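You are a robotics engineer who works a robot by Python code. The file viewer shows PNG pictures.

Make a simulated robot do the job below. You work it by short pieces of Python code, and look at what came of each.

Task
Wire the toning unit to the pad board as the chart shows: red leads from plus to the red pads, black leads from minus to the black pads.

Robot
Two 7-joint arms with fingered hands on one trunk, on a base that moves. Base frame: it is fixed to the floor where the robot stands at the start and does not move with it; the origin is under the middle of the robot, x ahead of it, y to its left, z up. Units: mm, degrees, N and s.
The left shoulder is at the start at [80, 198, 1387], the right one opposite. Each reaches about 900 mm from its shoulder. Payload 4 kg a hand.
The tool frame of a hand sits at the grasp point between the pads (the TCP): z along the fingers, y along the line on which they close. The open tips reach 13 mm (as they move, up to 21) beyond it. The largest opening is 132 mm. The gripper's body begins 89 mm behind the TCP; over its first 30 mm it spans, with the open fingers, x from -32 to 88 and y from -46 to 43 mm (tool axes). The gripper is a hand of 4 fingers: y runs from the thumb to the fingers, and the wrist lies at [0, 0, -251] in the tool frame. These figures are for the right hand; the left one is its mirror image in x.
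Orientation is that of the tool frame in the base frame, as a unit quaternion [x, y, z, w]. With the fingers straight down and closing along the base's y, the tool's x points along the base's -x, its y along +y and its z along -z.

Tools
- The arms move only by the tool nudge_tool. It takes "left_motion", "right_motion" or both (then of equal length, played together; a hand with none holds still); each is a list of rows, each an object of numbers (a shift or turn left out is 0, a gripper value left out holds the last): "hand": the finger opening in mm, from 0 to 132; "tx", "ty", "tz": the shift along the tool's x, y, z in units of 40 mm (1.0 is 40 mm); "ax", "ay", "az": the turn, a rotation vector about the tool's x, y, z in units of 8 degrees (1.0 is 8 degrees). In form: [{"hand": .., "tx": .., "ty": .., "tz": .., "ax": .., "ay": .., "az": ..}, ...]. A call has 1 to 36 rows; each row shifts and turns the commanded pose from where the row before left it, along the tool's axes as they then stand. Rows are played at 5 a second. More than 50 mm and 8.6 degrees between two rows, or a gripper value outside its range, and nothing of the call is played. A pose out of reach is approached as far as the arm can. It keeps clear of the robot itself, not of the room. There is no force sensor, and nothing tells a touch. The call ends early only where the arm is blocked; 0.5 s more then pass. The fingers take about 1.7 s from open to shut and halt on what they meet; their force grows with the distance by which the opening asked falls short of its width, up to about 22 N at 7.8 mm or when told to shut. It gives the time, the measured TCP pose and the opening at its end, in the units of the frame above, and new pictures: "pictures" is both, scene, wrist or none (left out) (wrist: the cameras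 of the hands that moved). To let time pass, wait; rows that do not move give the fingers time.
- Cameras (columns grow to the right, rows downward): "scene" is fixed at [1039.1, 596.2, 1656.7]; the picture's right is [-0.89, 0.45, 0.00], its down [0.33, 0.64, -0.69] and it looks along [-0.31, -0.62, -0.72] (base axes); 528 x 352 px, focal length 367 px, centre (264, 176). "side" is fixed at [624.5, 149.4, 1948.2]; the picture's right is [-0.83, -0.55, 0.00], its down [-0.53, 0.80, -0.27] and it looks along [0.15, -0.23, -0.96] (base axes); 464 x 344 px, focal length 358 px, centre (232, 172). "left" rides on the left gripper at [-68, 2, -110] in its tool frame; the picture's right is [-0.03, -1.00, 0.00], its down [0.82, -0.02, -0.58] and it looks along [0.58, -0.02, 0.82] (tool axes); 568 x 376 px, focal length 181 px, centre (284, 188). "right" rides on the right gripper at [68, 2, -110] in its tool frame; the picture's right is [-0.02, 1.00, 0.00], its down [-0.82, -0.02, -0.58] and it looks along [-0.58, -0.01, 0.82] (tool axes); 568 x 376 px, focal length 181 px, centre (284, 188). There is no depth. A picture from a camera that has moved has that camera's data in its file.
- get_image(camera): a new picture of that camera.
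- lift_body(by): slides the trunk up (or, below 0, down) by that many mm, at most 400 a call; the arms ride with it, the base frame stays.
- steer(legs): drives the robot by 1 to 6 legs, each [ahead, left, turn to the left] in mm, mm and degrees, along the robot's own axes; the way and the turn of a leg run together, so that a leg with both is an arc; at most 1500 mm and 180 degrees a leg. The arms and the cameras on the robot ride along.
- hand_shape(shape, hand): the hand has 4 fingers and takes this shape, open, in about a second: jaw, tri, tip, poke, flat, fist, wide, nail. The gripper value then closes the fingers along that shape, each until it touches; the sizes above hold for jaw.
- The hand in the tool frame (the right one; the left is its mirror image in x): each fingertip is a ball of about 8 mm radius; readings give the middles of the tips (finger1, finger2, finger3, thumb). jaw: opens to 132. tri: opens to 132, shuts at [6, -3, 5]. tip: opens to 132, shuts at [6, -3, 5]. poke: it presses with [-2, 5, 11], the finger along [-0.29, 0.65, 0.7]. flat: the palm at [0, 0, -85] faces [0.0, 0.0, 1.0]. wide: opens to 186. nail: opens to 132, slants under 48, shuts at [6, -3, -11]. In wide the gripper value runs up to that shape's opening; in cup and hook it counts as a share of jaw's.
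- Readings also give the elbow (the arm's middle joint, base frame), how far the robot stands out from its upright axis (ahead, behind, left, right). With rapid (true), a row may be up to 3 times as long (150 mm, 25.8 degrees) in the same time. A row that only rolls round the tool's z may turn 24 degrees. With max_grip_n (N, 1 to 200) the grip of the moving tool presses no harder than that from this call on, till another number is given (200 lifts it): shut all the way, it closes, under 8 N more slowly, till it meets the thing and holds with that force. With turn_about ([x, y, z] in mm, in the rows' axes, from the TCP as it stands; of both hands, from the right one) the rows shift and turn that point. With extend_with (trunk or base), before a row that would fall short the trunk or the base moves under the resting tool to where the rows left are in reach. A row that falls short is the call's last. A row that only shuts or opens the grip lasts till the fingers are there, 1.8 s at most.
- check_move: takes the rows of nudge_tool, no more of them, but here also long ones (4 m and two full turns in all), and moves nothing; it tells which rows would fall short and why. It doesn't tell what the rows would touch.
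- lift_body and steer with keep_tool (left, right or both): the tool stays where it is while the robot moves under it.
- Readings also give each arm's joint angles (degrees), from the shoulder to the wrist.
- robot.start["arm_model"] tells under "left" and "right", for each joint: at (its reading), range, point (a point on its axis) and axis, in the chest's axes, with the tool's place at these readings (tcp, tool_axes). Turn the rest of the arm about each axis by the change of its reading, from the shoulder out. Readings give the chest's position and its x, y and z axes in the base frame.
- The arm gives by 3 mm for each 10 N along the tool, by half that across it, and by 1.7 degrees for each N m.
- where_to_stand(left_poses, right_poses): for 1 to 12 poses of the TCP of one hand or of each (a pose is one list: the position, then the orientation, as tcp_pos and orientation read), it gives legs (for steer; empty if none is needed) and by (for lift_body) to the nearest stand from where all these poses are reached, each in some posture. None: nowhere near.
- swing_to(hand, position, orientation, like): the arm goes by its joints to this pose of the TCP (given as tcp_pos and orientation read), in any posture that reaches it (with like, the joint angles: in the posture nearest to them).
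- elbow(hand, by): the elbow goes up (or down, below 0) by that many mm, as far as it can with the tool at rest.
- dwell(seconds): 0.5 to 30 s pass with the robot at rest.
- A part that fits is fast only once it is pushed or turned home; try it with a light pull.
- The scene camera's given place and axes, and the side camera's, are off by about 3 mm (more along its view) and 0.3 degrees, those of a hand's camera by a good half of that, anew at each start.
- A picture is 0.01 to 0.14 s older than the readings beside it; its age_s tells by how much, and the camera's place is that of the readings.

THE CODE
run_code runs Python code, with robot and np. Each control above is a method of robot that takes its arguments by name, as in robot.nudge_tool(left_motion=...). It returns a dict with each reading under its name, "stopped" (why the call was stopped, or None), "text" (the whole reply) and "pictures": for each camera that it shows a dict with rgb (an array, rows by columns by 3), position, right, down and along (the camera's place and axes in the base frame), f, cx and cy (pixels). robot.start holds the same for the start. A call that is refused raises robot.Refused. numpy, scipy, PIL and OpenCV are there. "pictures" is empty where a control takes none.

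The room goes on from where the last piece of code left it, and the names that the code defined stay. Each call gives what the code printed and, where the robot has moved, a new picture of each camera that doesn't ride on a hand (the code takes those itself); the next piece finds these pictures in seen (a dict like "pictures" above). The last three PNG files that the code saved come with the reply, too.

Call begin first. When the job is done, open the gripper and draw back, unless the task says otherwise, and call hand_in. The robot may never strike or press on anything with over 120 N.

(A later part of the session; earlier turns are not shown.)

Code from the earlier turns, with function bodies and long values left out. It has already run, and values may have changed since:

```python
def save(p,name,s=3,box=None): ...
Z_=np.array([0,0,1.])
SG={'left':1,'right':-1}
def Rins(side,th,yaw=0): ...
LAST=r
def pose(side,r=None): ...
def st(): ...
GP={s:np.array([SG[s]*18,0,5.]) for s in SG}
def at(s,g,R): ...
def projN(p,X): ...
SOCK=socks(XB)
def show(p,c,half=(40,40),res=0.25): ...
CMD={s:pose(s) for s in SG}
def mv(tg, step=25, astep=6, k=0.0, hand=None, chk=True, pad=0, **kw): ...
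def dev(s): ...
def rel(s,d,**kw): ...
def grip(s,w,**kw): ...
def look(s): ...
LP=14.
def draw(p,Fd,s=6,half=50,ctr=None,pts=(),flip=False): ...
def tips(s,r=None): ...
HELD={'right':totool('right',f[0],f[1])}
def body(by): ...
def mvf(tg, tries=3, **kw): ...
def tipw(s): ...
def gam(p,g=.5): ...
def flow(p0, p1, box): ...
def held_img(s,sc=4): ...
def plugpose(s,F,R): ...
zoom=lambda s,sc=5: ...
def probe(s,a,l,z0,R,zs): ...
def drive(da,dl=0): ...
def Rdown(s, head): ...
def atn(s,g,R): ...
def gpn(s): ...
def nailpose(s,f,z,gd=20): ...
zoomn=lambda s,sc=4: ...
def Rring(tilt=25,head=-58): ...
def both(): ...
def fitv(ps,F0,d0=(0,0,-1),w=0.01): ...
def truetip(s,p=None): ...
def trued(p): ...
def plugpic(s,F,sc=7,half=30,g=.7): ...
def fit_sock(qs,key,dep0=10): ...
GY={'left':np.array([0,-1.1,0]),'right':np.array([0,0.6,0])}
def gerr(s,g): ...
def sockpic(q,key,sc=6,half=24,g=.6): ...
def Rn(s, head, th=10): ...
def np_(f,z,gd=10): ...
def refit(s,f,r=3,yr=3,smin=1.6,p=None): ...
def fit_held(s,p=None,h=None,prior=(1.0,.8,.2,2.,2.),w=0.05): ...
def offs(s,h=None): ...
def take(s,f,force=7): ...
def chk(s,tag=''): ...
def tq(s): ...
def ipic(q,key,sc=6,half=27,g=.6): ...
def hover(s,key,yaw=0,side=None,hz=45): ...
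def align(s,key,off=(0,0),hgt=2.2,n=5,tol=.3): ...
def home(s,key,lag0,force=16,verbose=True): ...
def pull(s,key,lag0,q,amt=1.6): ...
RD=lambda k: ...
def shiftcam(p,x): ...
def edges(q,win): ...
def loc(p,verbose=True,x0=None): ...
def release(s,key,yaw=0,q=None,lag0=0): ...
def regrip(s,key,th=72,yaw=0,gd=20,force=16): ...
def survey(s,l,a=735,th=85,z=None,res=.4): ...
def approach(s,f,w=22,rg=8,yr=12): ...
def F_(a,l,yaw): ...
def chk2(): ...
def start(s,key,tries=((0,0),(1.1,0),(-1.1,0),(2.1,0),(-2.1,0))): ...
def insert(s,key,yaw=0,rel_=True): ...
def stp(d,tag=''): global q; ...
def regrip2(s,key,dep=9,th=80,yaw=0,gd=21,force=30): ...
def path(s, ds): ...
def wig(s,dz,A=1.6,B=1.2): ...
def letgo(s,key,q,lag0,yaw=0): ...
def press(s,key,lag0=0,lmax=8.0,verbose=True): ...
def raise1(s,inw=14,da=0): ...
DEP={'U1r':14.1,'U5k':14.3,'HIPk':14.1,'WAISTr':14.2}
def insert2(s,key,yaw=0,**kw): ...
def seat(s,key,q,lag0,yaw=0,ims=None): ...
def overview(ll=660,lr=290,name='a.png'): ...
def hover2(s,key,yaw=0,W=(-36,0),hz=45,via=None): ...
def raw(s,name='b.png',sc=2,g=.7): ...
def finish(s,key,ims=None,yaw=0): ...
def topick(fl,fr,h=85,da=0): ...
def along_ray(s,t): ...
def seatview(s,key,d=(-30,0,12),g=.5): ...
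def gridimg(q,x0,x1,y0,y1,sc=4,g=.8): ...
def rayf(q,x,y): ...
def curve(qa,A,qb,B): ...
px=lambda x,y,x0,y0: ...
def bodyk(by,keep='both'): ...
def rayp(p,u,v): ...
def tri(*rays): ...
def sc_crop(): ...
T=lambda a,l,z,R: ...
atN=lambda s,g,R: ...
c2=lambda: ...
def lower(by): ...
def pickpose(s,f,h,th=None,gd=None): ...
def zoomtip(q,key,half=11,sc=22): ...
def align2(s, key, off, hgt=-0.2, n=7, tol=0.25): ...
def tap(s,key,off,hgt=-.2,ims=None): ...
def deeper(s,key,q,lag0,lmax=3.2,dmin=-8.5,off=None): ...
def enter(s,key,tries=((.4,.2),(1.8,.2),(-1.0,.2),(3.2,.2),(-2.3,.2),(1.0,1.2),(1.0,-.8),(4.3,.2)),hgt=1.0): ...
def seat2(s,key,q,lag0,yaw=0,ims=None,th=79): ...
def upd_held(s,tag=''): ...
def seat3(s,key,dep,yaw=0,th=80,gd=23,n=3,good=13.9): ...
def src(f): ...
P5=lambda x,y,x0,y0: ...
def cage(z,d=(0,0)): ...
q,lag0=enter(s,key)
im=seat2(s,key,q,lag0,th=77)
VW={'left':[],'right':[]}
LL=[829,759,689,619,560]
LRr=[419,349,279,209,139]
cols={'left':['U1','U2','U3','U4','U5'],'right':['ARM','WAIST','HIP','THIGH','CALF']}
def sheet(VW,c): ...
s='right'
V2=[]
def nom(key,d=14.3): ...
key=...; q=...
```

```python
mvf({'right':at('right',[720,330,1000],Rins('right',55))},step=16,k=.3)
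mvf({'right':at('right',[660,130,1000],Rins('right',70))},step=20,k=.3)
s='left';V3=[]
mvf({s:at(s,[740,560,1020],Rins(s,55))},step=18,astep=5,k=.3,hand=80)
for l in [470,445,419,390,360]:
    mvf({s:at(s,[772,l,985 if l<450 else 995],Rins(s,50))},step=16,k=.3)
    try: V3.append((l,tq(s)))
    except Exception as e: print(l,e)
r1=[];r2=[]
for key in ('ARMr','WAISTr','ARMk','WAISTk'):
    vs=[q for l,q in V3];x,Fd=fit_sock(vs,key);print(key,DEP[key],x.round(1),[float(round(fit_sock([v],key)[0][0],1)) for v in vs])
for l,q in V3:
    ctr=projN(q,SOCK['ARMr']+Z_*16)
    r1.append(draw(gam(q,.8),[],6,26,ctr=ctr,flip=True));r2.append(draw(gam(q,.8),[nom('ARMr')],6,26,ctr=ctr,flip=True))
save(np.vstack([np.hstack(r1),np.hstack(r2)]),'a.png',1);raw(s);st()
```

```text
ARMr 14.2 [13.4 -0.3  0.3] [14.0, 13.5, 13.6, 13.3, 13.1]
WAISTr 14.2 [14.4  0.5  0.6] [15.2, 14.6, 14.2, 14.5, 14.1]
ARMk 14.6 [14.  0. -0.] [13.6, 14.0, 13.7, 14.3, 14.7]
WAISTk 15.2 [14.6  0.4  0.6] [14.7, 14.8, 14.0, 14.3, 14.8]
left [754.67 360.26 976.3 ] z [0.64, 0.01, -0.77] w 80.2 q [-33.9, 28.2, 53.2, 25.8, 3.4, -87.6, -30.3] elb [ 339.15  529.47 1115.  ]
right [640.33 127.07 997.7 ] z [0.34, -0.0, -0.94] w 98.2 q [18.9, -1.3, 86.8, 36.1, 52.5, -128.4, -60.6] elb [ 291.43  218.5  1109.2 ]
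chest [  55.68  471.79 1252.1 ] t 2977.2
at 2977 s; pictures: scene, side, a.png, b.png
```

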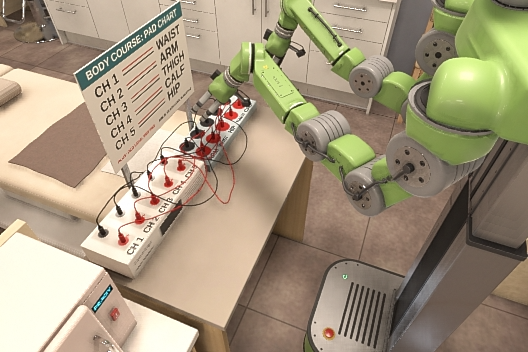

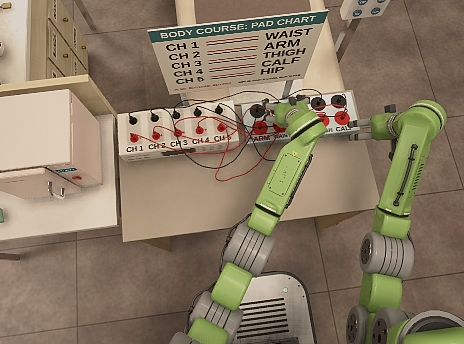

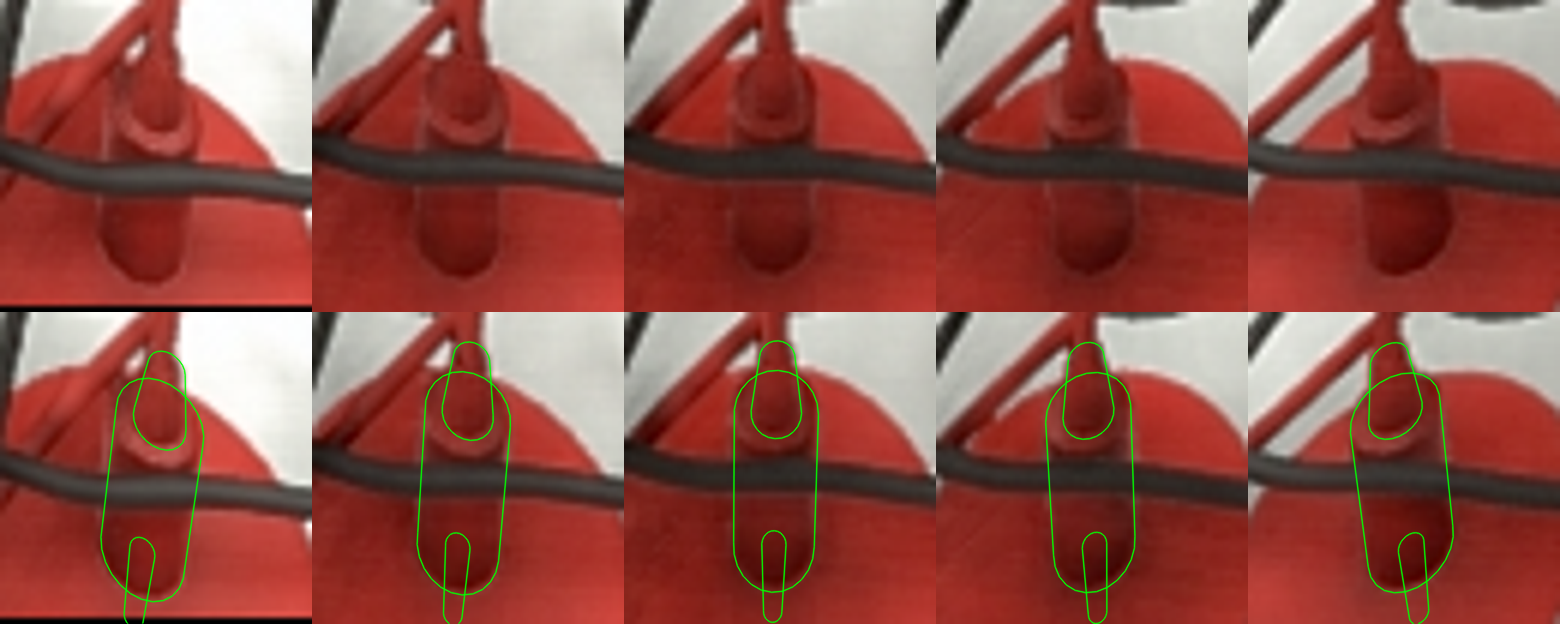

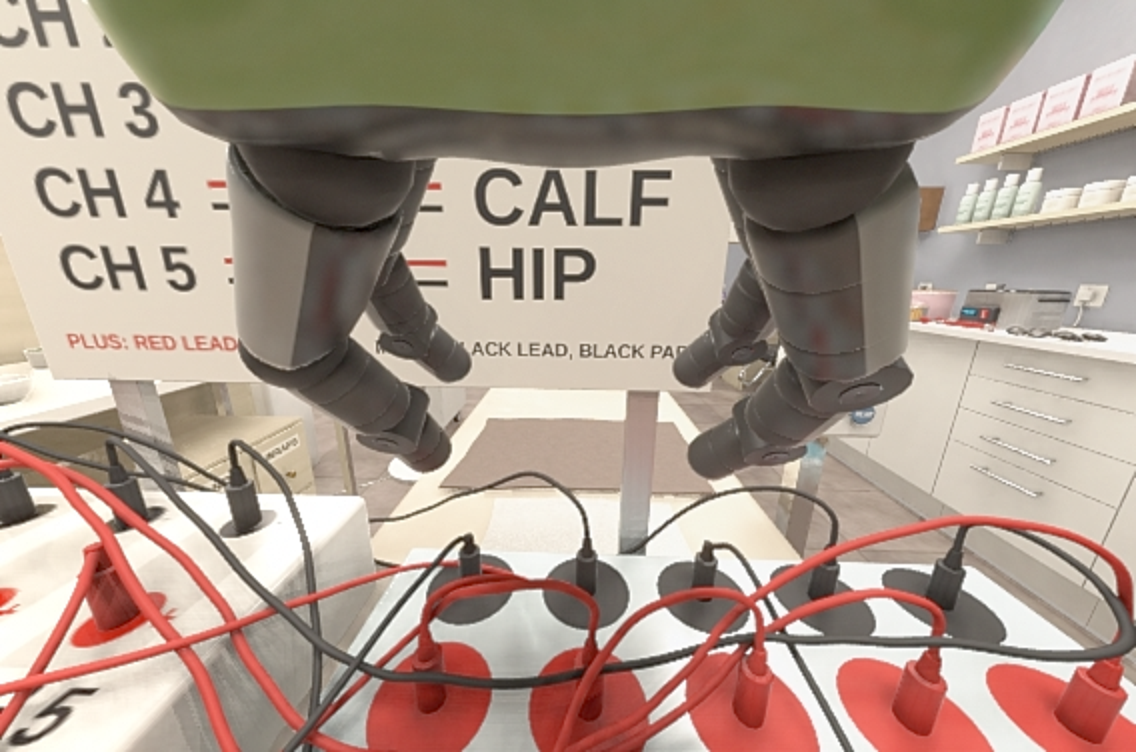

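```python
mvf({'left':at('left',[740,540,1020],Rins('left',58))},step=18,astep=5,k=.3)
mvf({'left':at('left',[670,720,1020],Rins('left',72))},step=20,astep=5,k=.3)
s='right';key='ARMr'
mvf({s:at(s,[730,380,990],Rins(s,78))},step=18,k=.3,hand=25)
mvf({s:at(s,[756,419,945],Rins(s,82))},step=12,k=.3)
qa=tq(s);raw(s,'a.png')
mvf({s:at(s,[756,419,915],Rins(s,82))},step=8,k=.3)
qb=tq(s);raw(s,'b.png');st()
```

```text
left [ 650.55  720.02 1018.2 ] z [0.31, 0.0, -0.95] w 80.2 q [6.7, -0.5, 95.0, 28.3, 50.6, -132.4, -47.2] elb [ 295.32  684.97 1125.8 ]
right [739.09 418.86 918.6 ] z [0.14, -0.0, -0.99] w 25.4 q [-14.4, 40.9, 45.4, 15.7, 36.1, -115.2, -37.9] elb [ 404.25  344.62 1144.4 ]
chest [  56.84  474.5  1242.6 ] t 2989.2
at 2989 s; pictures: scene, side, a.png, b.png
```

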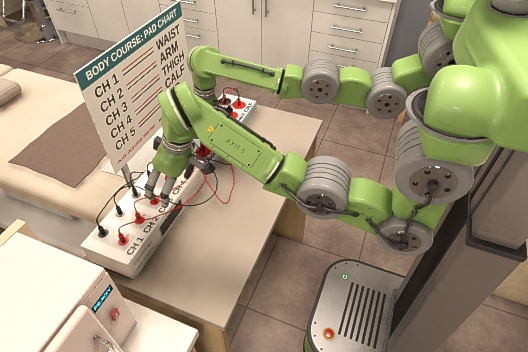

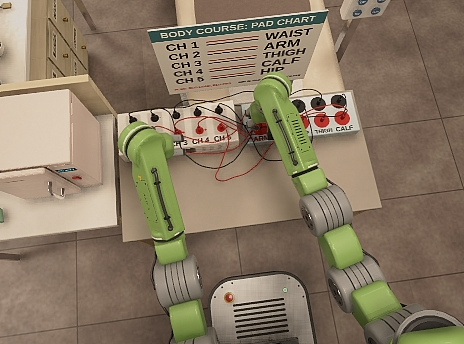

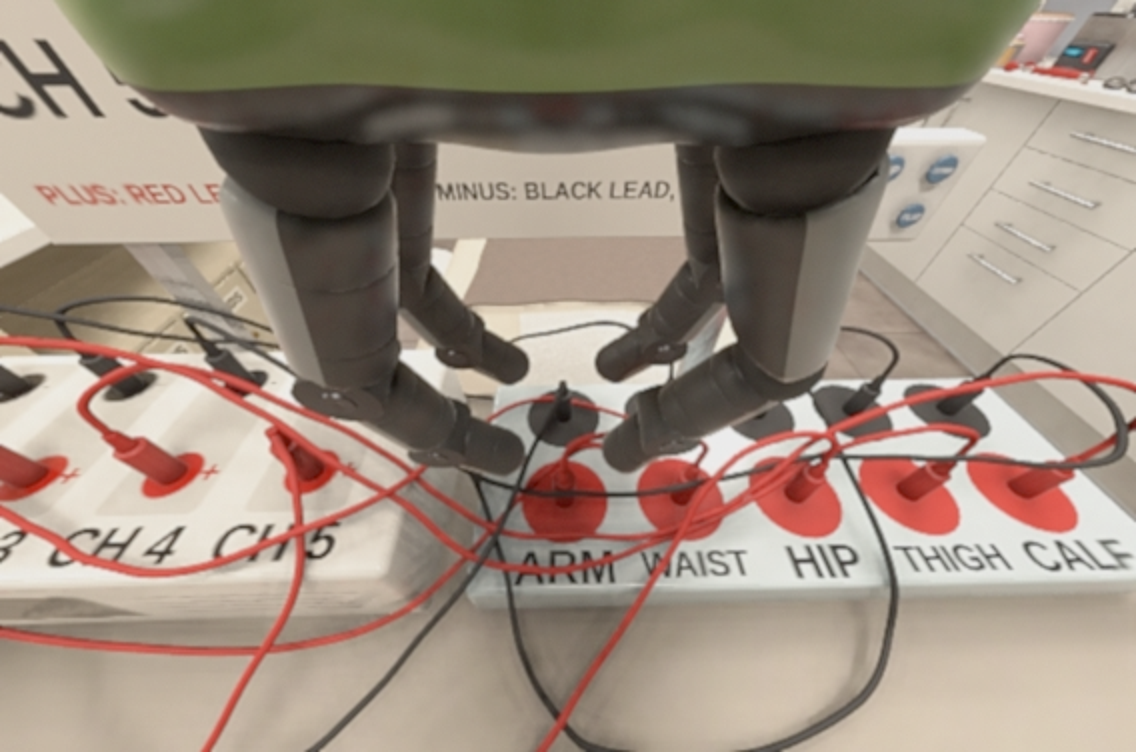

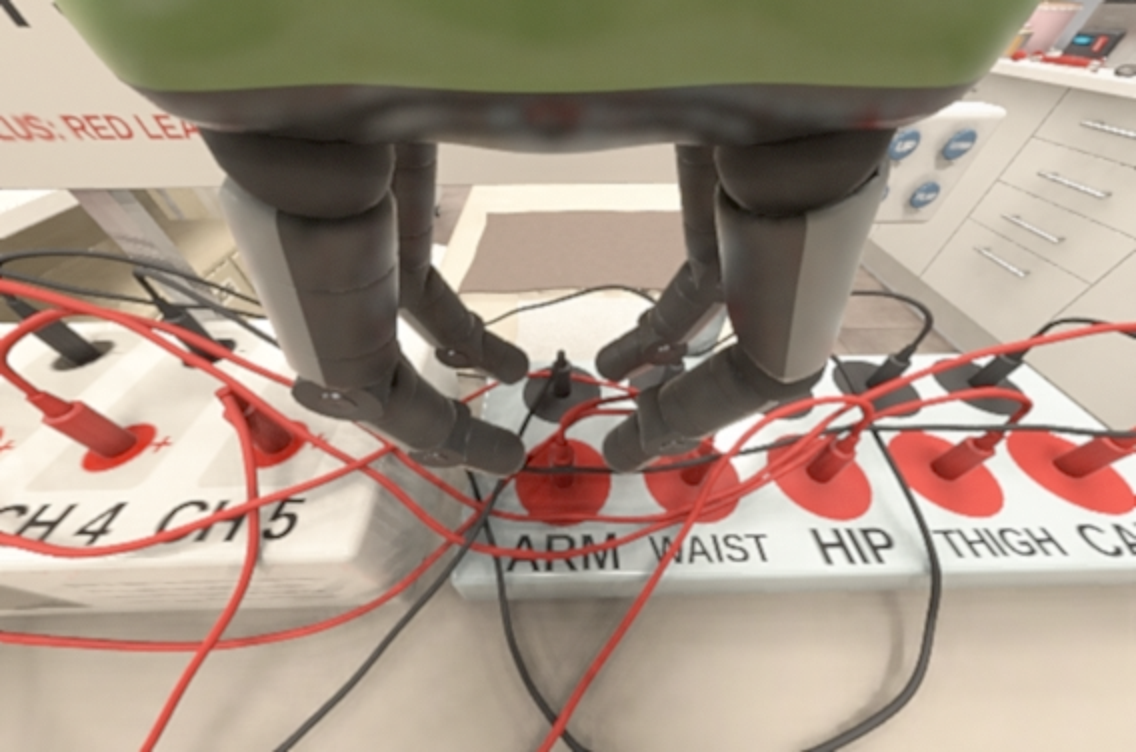

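```python
R=Rins(s,83);g=SOCK[key]+Z_*(0.8+24)
for dz,da in ((40,3),(25,2),(12,1),(4,0),(0,0)):
    mv({s:at(s,g+[da,0,dz]-R@GY[s],R)},step=5)
    try: q=tq(s);print(dz,'lag',q['lag'].round(1),dev(s)[:3])
    except Exception as e: print(dz,e,dev(s)[:3])
    if dev(s)[2]>2.5: break
raw(s,'a.png');print(LAST[s+'_fingertips'])
```

```text
40 lag [-0.1  0.2  0.4] [-1.   -0.03  1.07]
25 lag [ 0.2 -1.1  0.4] [ 0.23 -0.37  0.57]
12 lag [-1.  -1.2  0.3] [-0.06 -1.1  -0.03]
4 lag [-0.2 -1.   0.3] [-0.28 -0.97 -0.93]
0 lag [-1.1 -1.4  0.5] [-0.73 -0.58 -0.13]
[[18.1, 20.1, 4.8], [-17.6, 20.9, 5.3], [-17.4, -19.9, 6.1], [17.9, -21.0, 4.7]]
at 2994 s; pictures: scene, side, a.png
```

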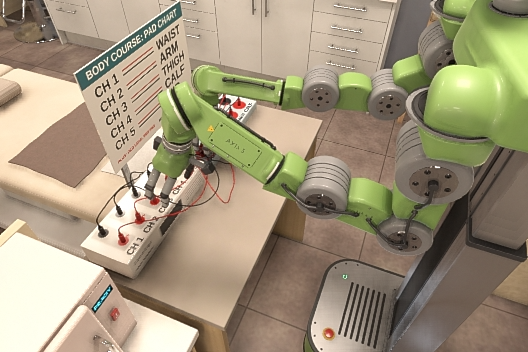

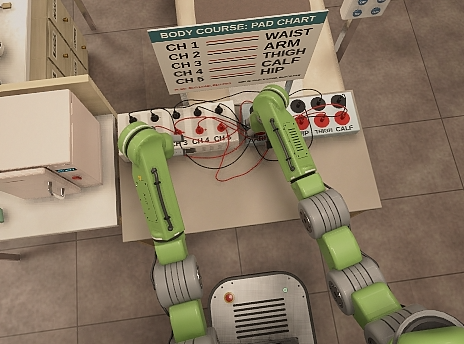

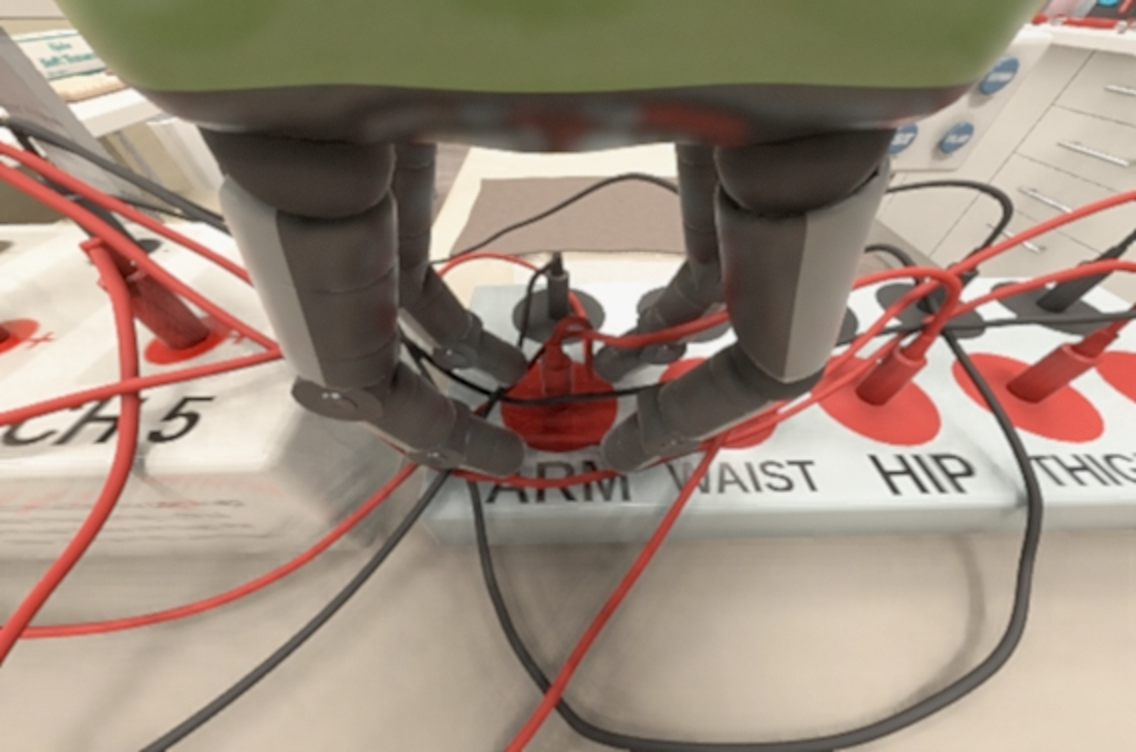

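```python
q=tq(s);save(gridimg(q,230,330,140,220,sc=11,g=.6),'a.png',1)
```

```text
at 2994 s; pictures: a.png
```

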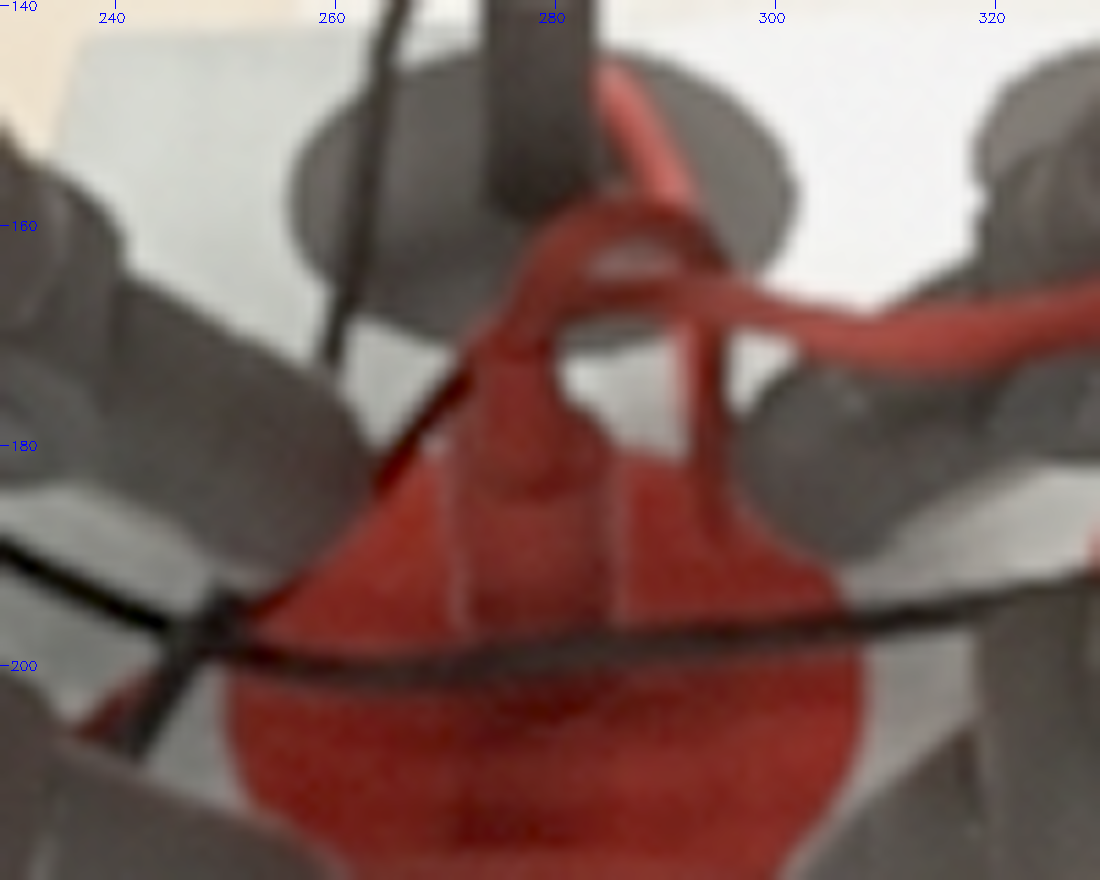

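```python
for i in range(3):
    q=tq(s);e=q['tcp']+q['R']@(GP[s]+GY[s])-g
    if np.abs(e).max()<.5: break
    rel(s,-e*.8)
lag0=q['lag'][2];print(e,q['lag'])
HELD[s]=(q['R'].T@(SOCK[key]+Z_*.8-q['tcp']),q['R'].T@-Z_)
r=grip(s,0,max_grip_n=6);print(r[s+'_fingertips'])
q=tq(s);save(gridimg(q,230,330,140,220,sc=11,g=.6),'a.png',1);raw(s)
```

```text
[0.18 0.23 0.2 ] [-0.73 -0.87  0.62]
[[17.5, 8.5, 8.2], [-18.1, 14.0, 4.6], [-18.4, -13.5, 6.0], [17.3, -3.6, 7.7]]
at 2997 s; pictures: scene, side, a.png, b.png
```

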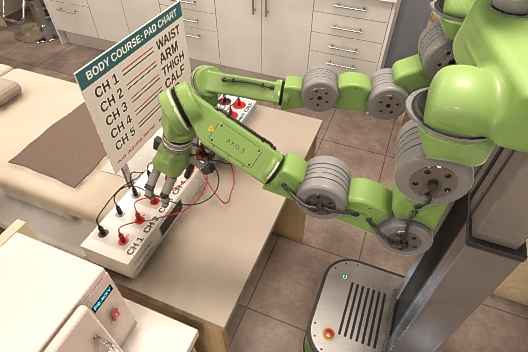

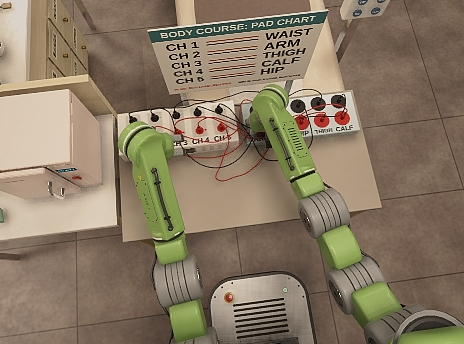

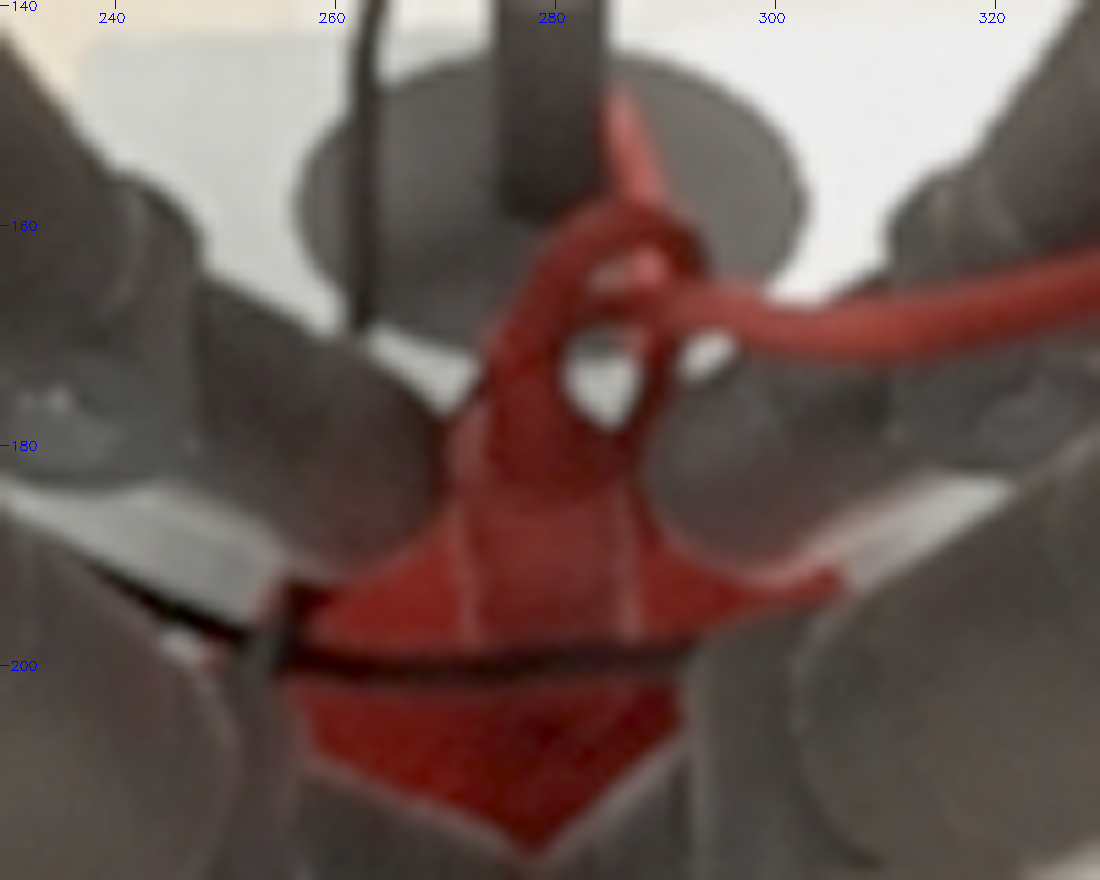

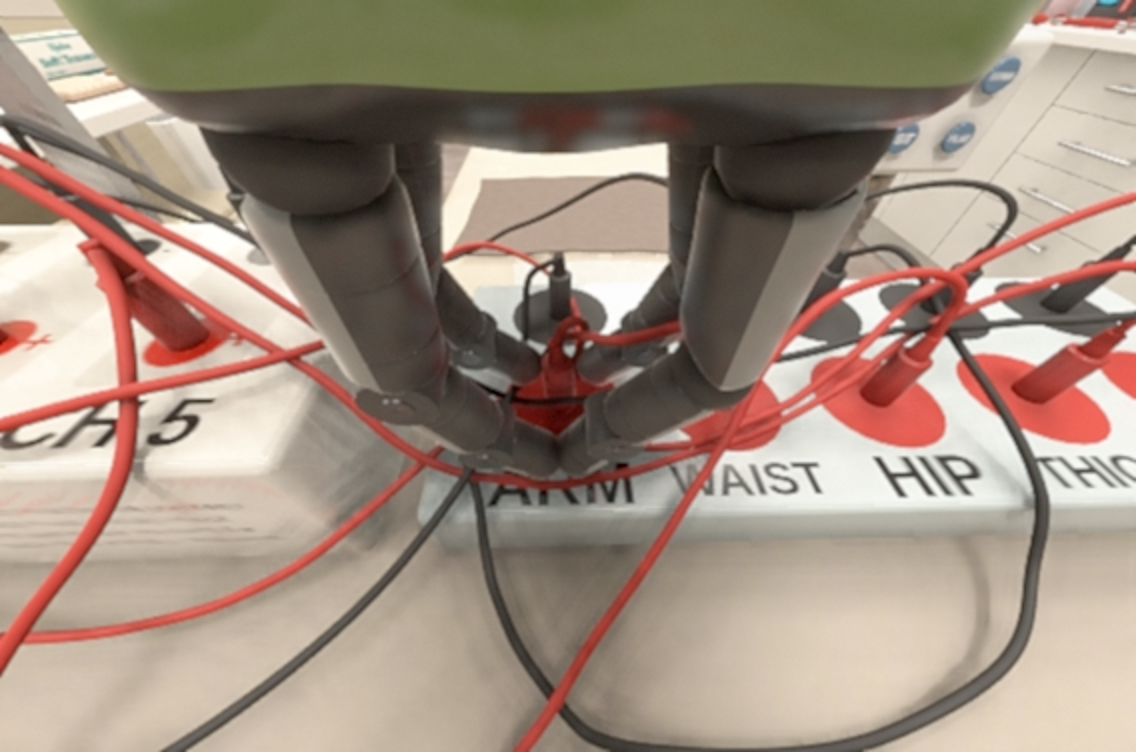

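```python
r=grip(s,0,max_grip_n=18);print(r[s+'_fingertips'])
q=press(s,key,lag0,lmax=6.5);print(LAST[s+'_fingertips'])
save(gridimg(q,230,330,140,220,sc=8,g=.6),'a.png',1)
rel(s,[q['lag'][0]*.3,0,q['lag'][2]-lag0-.5],step=4);grip(s,27)
rel(s,[-3,0,22],step=5);raw(s,'b.png')
```

```text
STOPPED: stopped in row 1 (right hand): the arm was blocked; the commanded pose is now the measured one
[[18.5, 8.1, 5.9], [-17.9, 5.3, 2.8], [-17.3, -4.9, 3.6], [18.1, -5.3, 5.4]]
  press p -14.0/1.0/x3.6 | p -16.0/0.9/x3.3 | p -18.1/0.9/x3.8 | p -19.5/1.4/x3.8
[[18.7, 8.0, 4.8], [-17.9, 7.8, 4.8], [-18.1, -8.2, 5.0], [18.1, -7.5, 5.4]]
at 3004 s; pictures: scene, side, a.png, b.png
```

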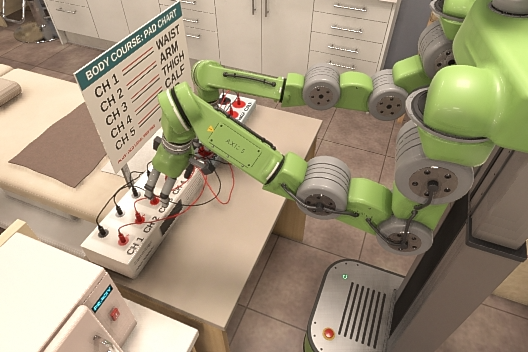

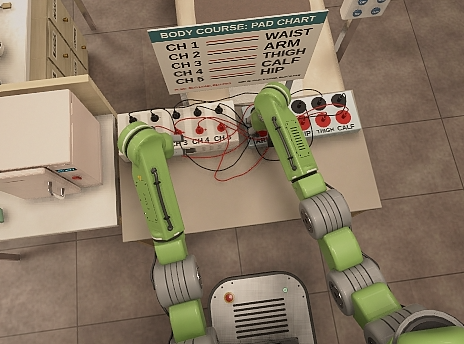

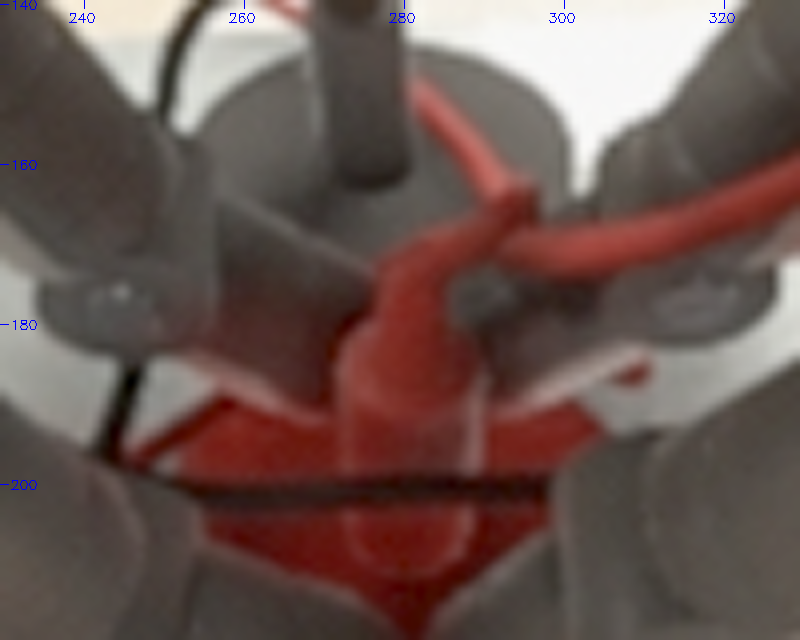

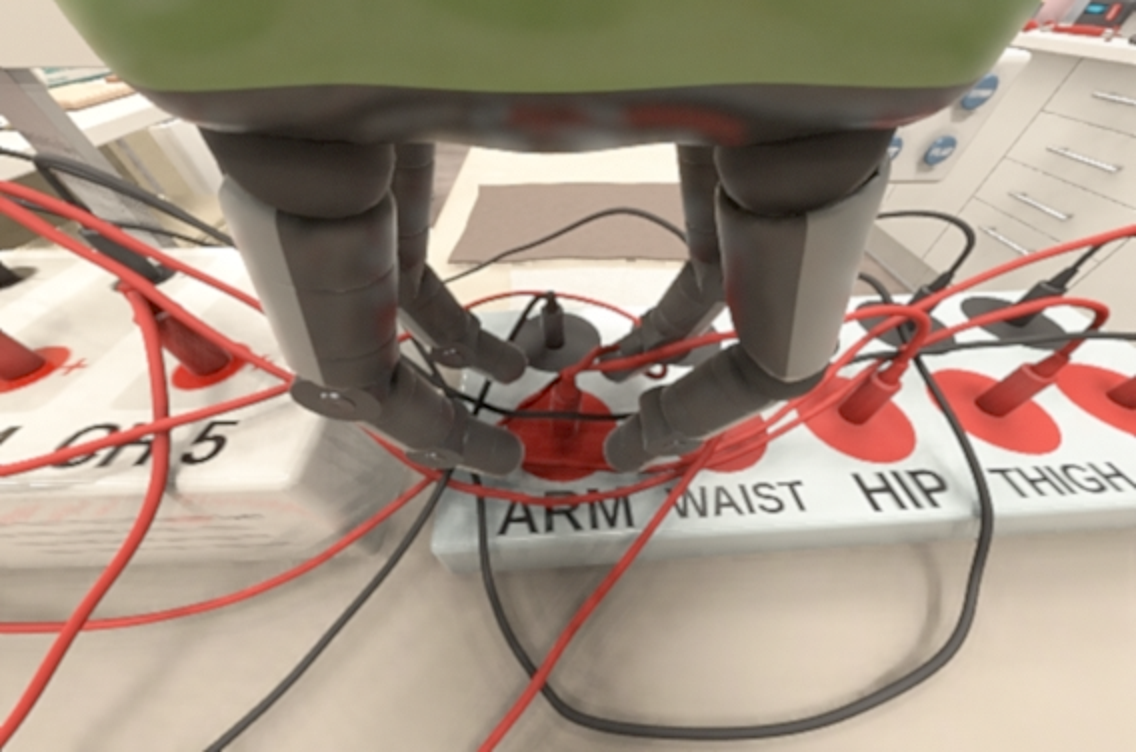

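```python
print('dev',dev(s));CMD[s]=pose(s);st()
print('yaw of tool y',np.degrees(np.arctan2(CMD[s][1][0,1],CMD[s][1][1,1])), CMD[s][1].round(3))
p=look(s);x=loc(p,True)
q=tq(s);print(q['lag'])
save(gridimg(q,225,365,135,230,sc=8,g=.6),'a.png',1)
ps=robot.get_image(camera='side')['pictures']['side'];save(ps['rgb'][80:190,110:380],'b.png',4.5)
```

```text
dev [-1.53 -5.32  1.26 -0.17  0.23 -0.39]
left [ 650.45  720.36 1018.2 ] z [0.31, 0.0, -0.95] w 80.2 q [6.7, -0.5, 95.0, 28.3, 50.7, -132.4, -47.1] elb [ 294.2   689.78 1126.1 ]
right [729.06 414.19 877.  ] z [0.12, -0.0, -0.99] w 26.6 q [-14.0, 37.8, 43.6, 16.7, 34.3, -111.3, -39.8] elb [ 400.6   341.03 1122.4 ]
chest [  55.62  473.7  1243.  ] t 3003.8
yaw of tool y 0.39195021068932784 [[-0.99  0.01  0.12]
 [ 0.01  1.   -0.  ]
 [-0.12 -0.   -0.99]]
  loc [('U4r', 21), ('U5r', 23), ('ARMk', 17), ('HIPr', 19), ('THIGHr', 33), ('THIGHk', 14)] [ 1.27  1.35 -2.09  0.08 -0.93  0.02] med res 0.42
[ 1.29  1.4  -2.1 ]
at 3004 s; pictures: a.png, b.png
```

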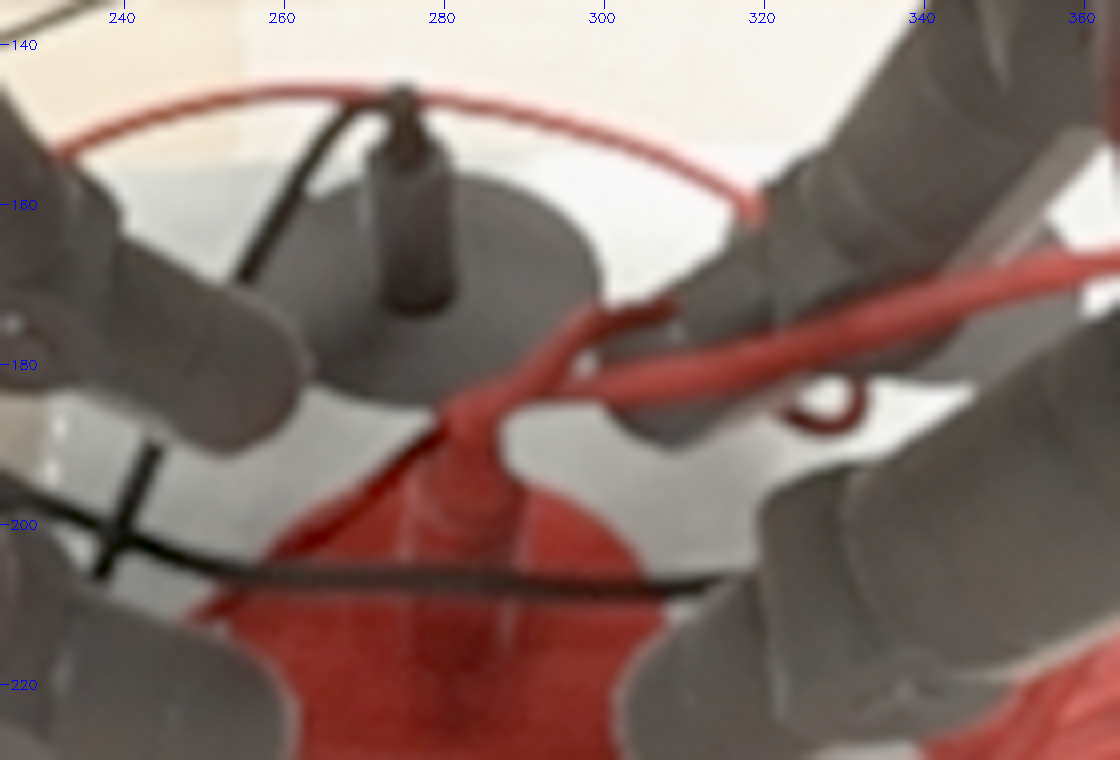

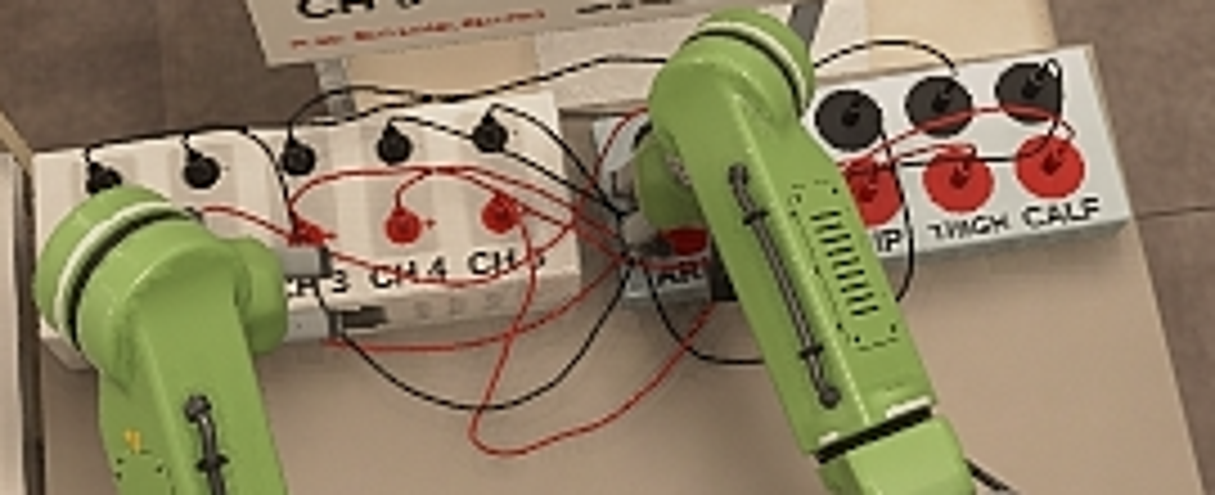

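```python
grip(s,56);p=look(s);save(gridimg(p,200,380,135,240,sc=6,g=.6),'a.png',1)
rel(s,[0,0,14],step=5);p=look(s);save(gridimg(p,200,380,135,260,sc=6,g=.6),'b.png',1);print(dev(s))
```

```text
[-0.19  1.76 -3.7   0.36  0.3   0.17]
at 3007 s; pictures: scene, side, a.png, b.png
```

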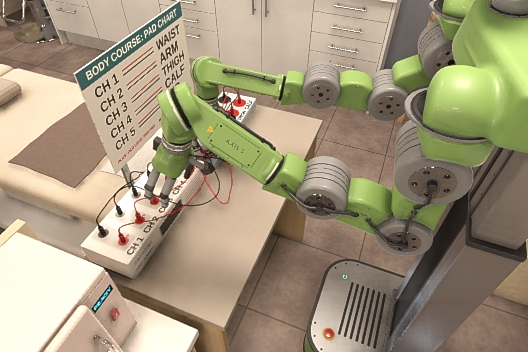

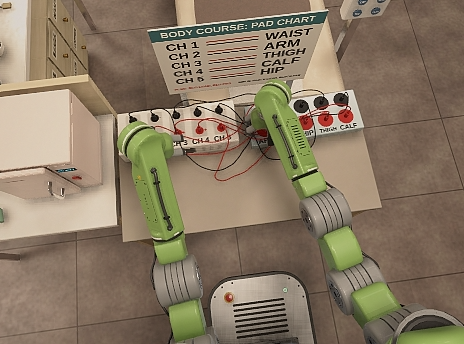

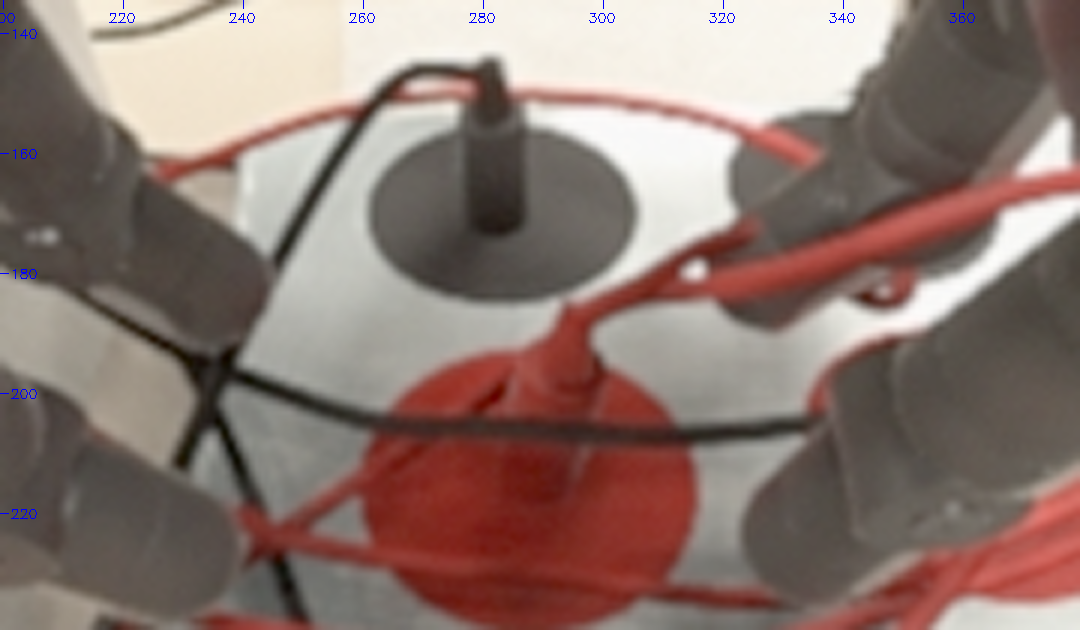

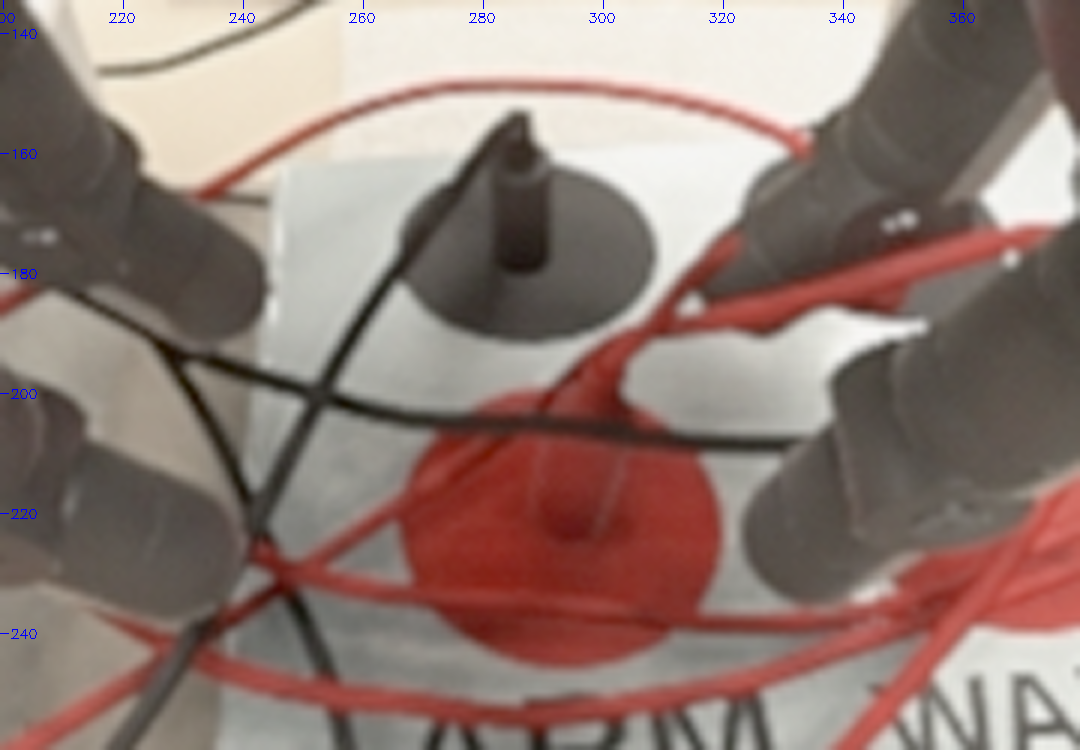

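```python
rel(s,[0,0,-14],step=5);print(dev(s))
r=grip(s,44);print(dev(s),r[s+'_fingertips'])
p=look(s);save(gridimg(p,230,390,135,240,sc=7,g=.55),'a.png',1);raw(s);st()
```

```text
[-0.01  1.2   0.6   0.    0.    0.  ]
[ 1.18 -0.63  0.9  -0.1  -0.05 -0.16] [[17.7, 27.7, 4.8], [-18.4, 28.2, 4.6], [-17.9, -28.6, 5.4], [19.0, -28.7, 5.2]]
left [ 650.91  719.83 1020.8 ] z [0.31, 0.0, -0.95] w 80.2 q [6.7, -0.5, 95.0, 28.3, 50.6, -132.4, -47.2] elb [ 297.01  690.12 1126.2 ]
right [730.24 413.56 877.9 ] z [0.12, -0.01, -0.99] w 42.1 q [-14.1, 38.1, 43.4, 16.5, 34.1, -111.1, -39.8] elb [ 400.81  340.06 1122.  ]
chest [  56.23  474.1  1242.7 ] t 3009.7
at 3010 s; pictures: scene, side, a.png, b.png
```

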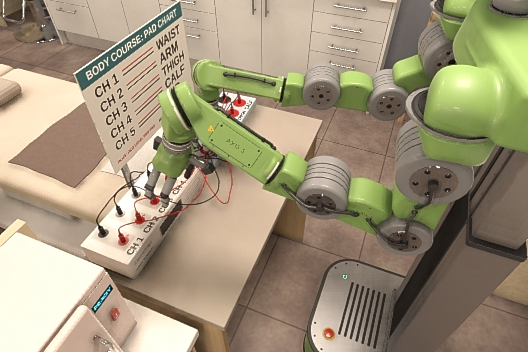

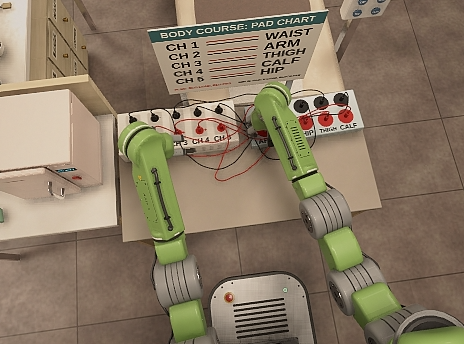

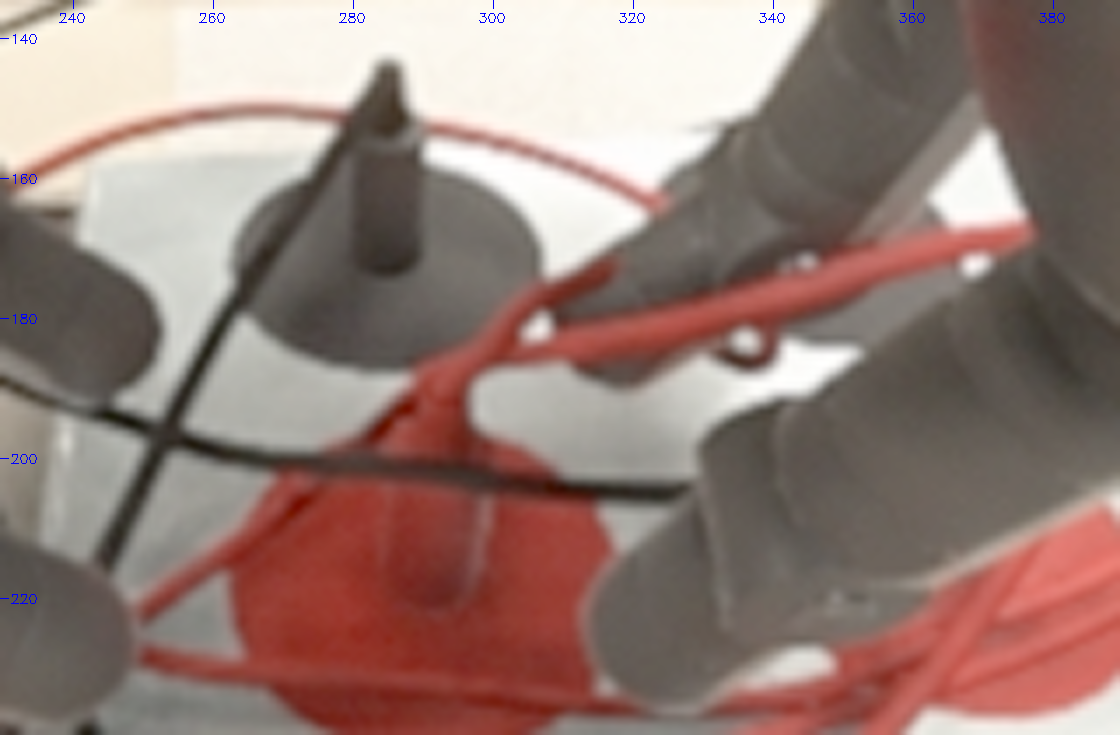

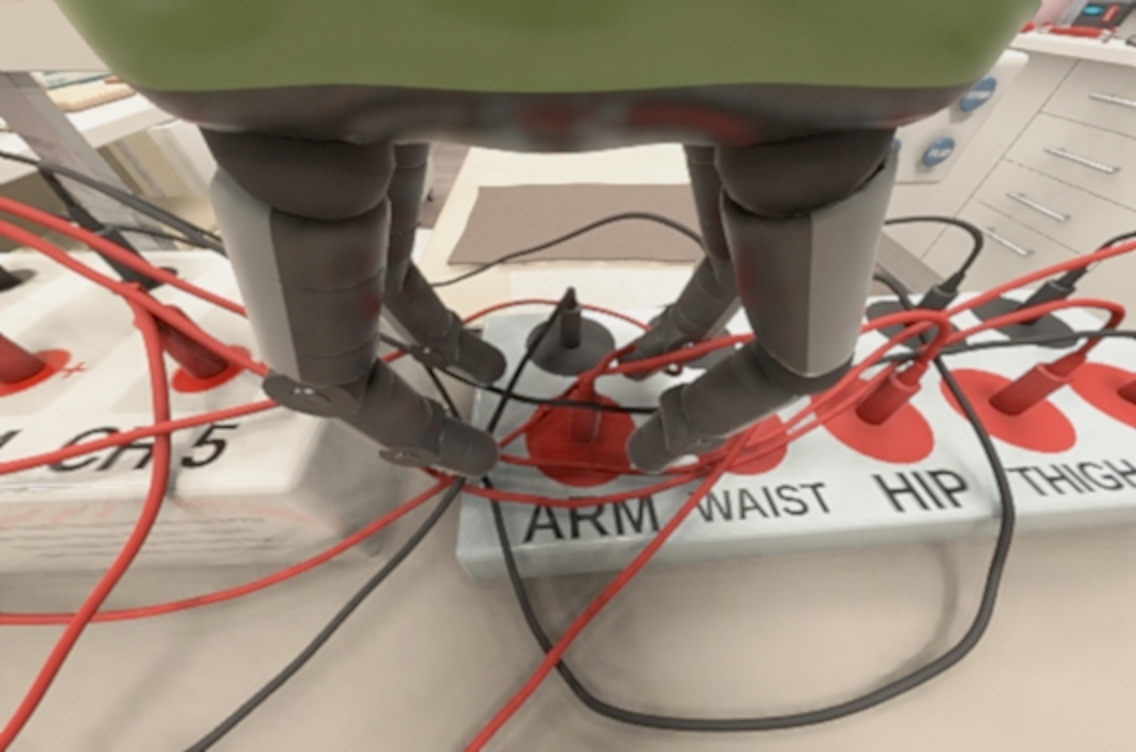

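```python
SOCK0={k:v.copy() for k,v in SOCK.items()}
p=look(s)
save(show(p,(770,330,833.66),(90,150),0.3),'a.png',1.2)
ps=robot.get_image(camera='side')['pictures']['side']
print(tips(s).round(1))
for k in ('ARMr','ARMk','HIPr','THIGHr','CALFr'): print(k,SOCK0[k])
```

```text
[[712.2 442.  870.1]
 [748.1 442.3 874.5]
 [747.3 385.5 873.8]
 [710.6 385.6 869.7]]
ARMr [750.42 419.06 833.66]
ARMk [812.48 419.   833.66]
HIPr [750.3  279.01 833.66]
THIGHr [750.23 208.98 833.66]
CALFr [750.17 138.96 833.66]
at 3010 s; pictures: a.png
```

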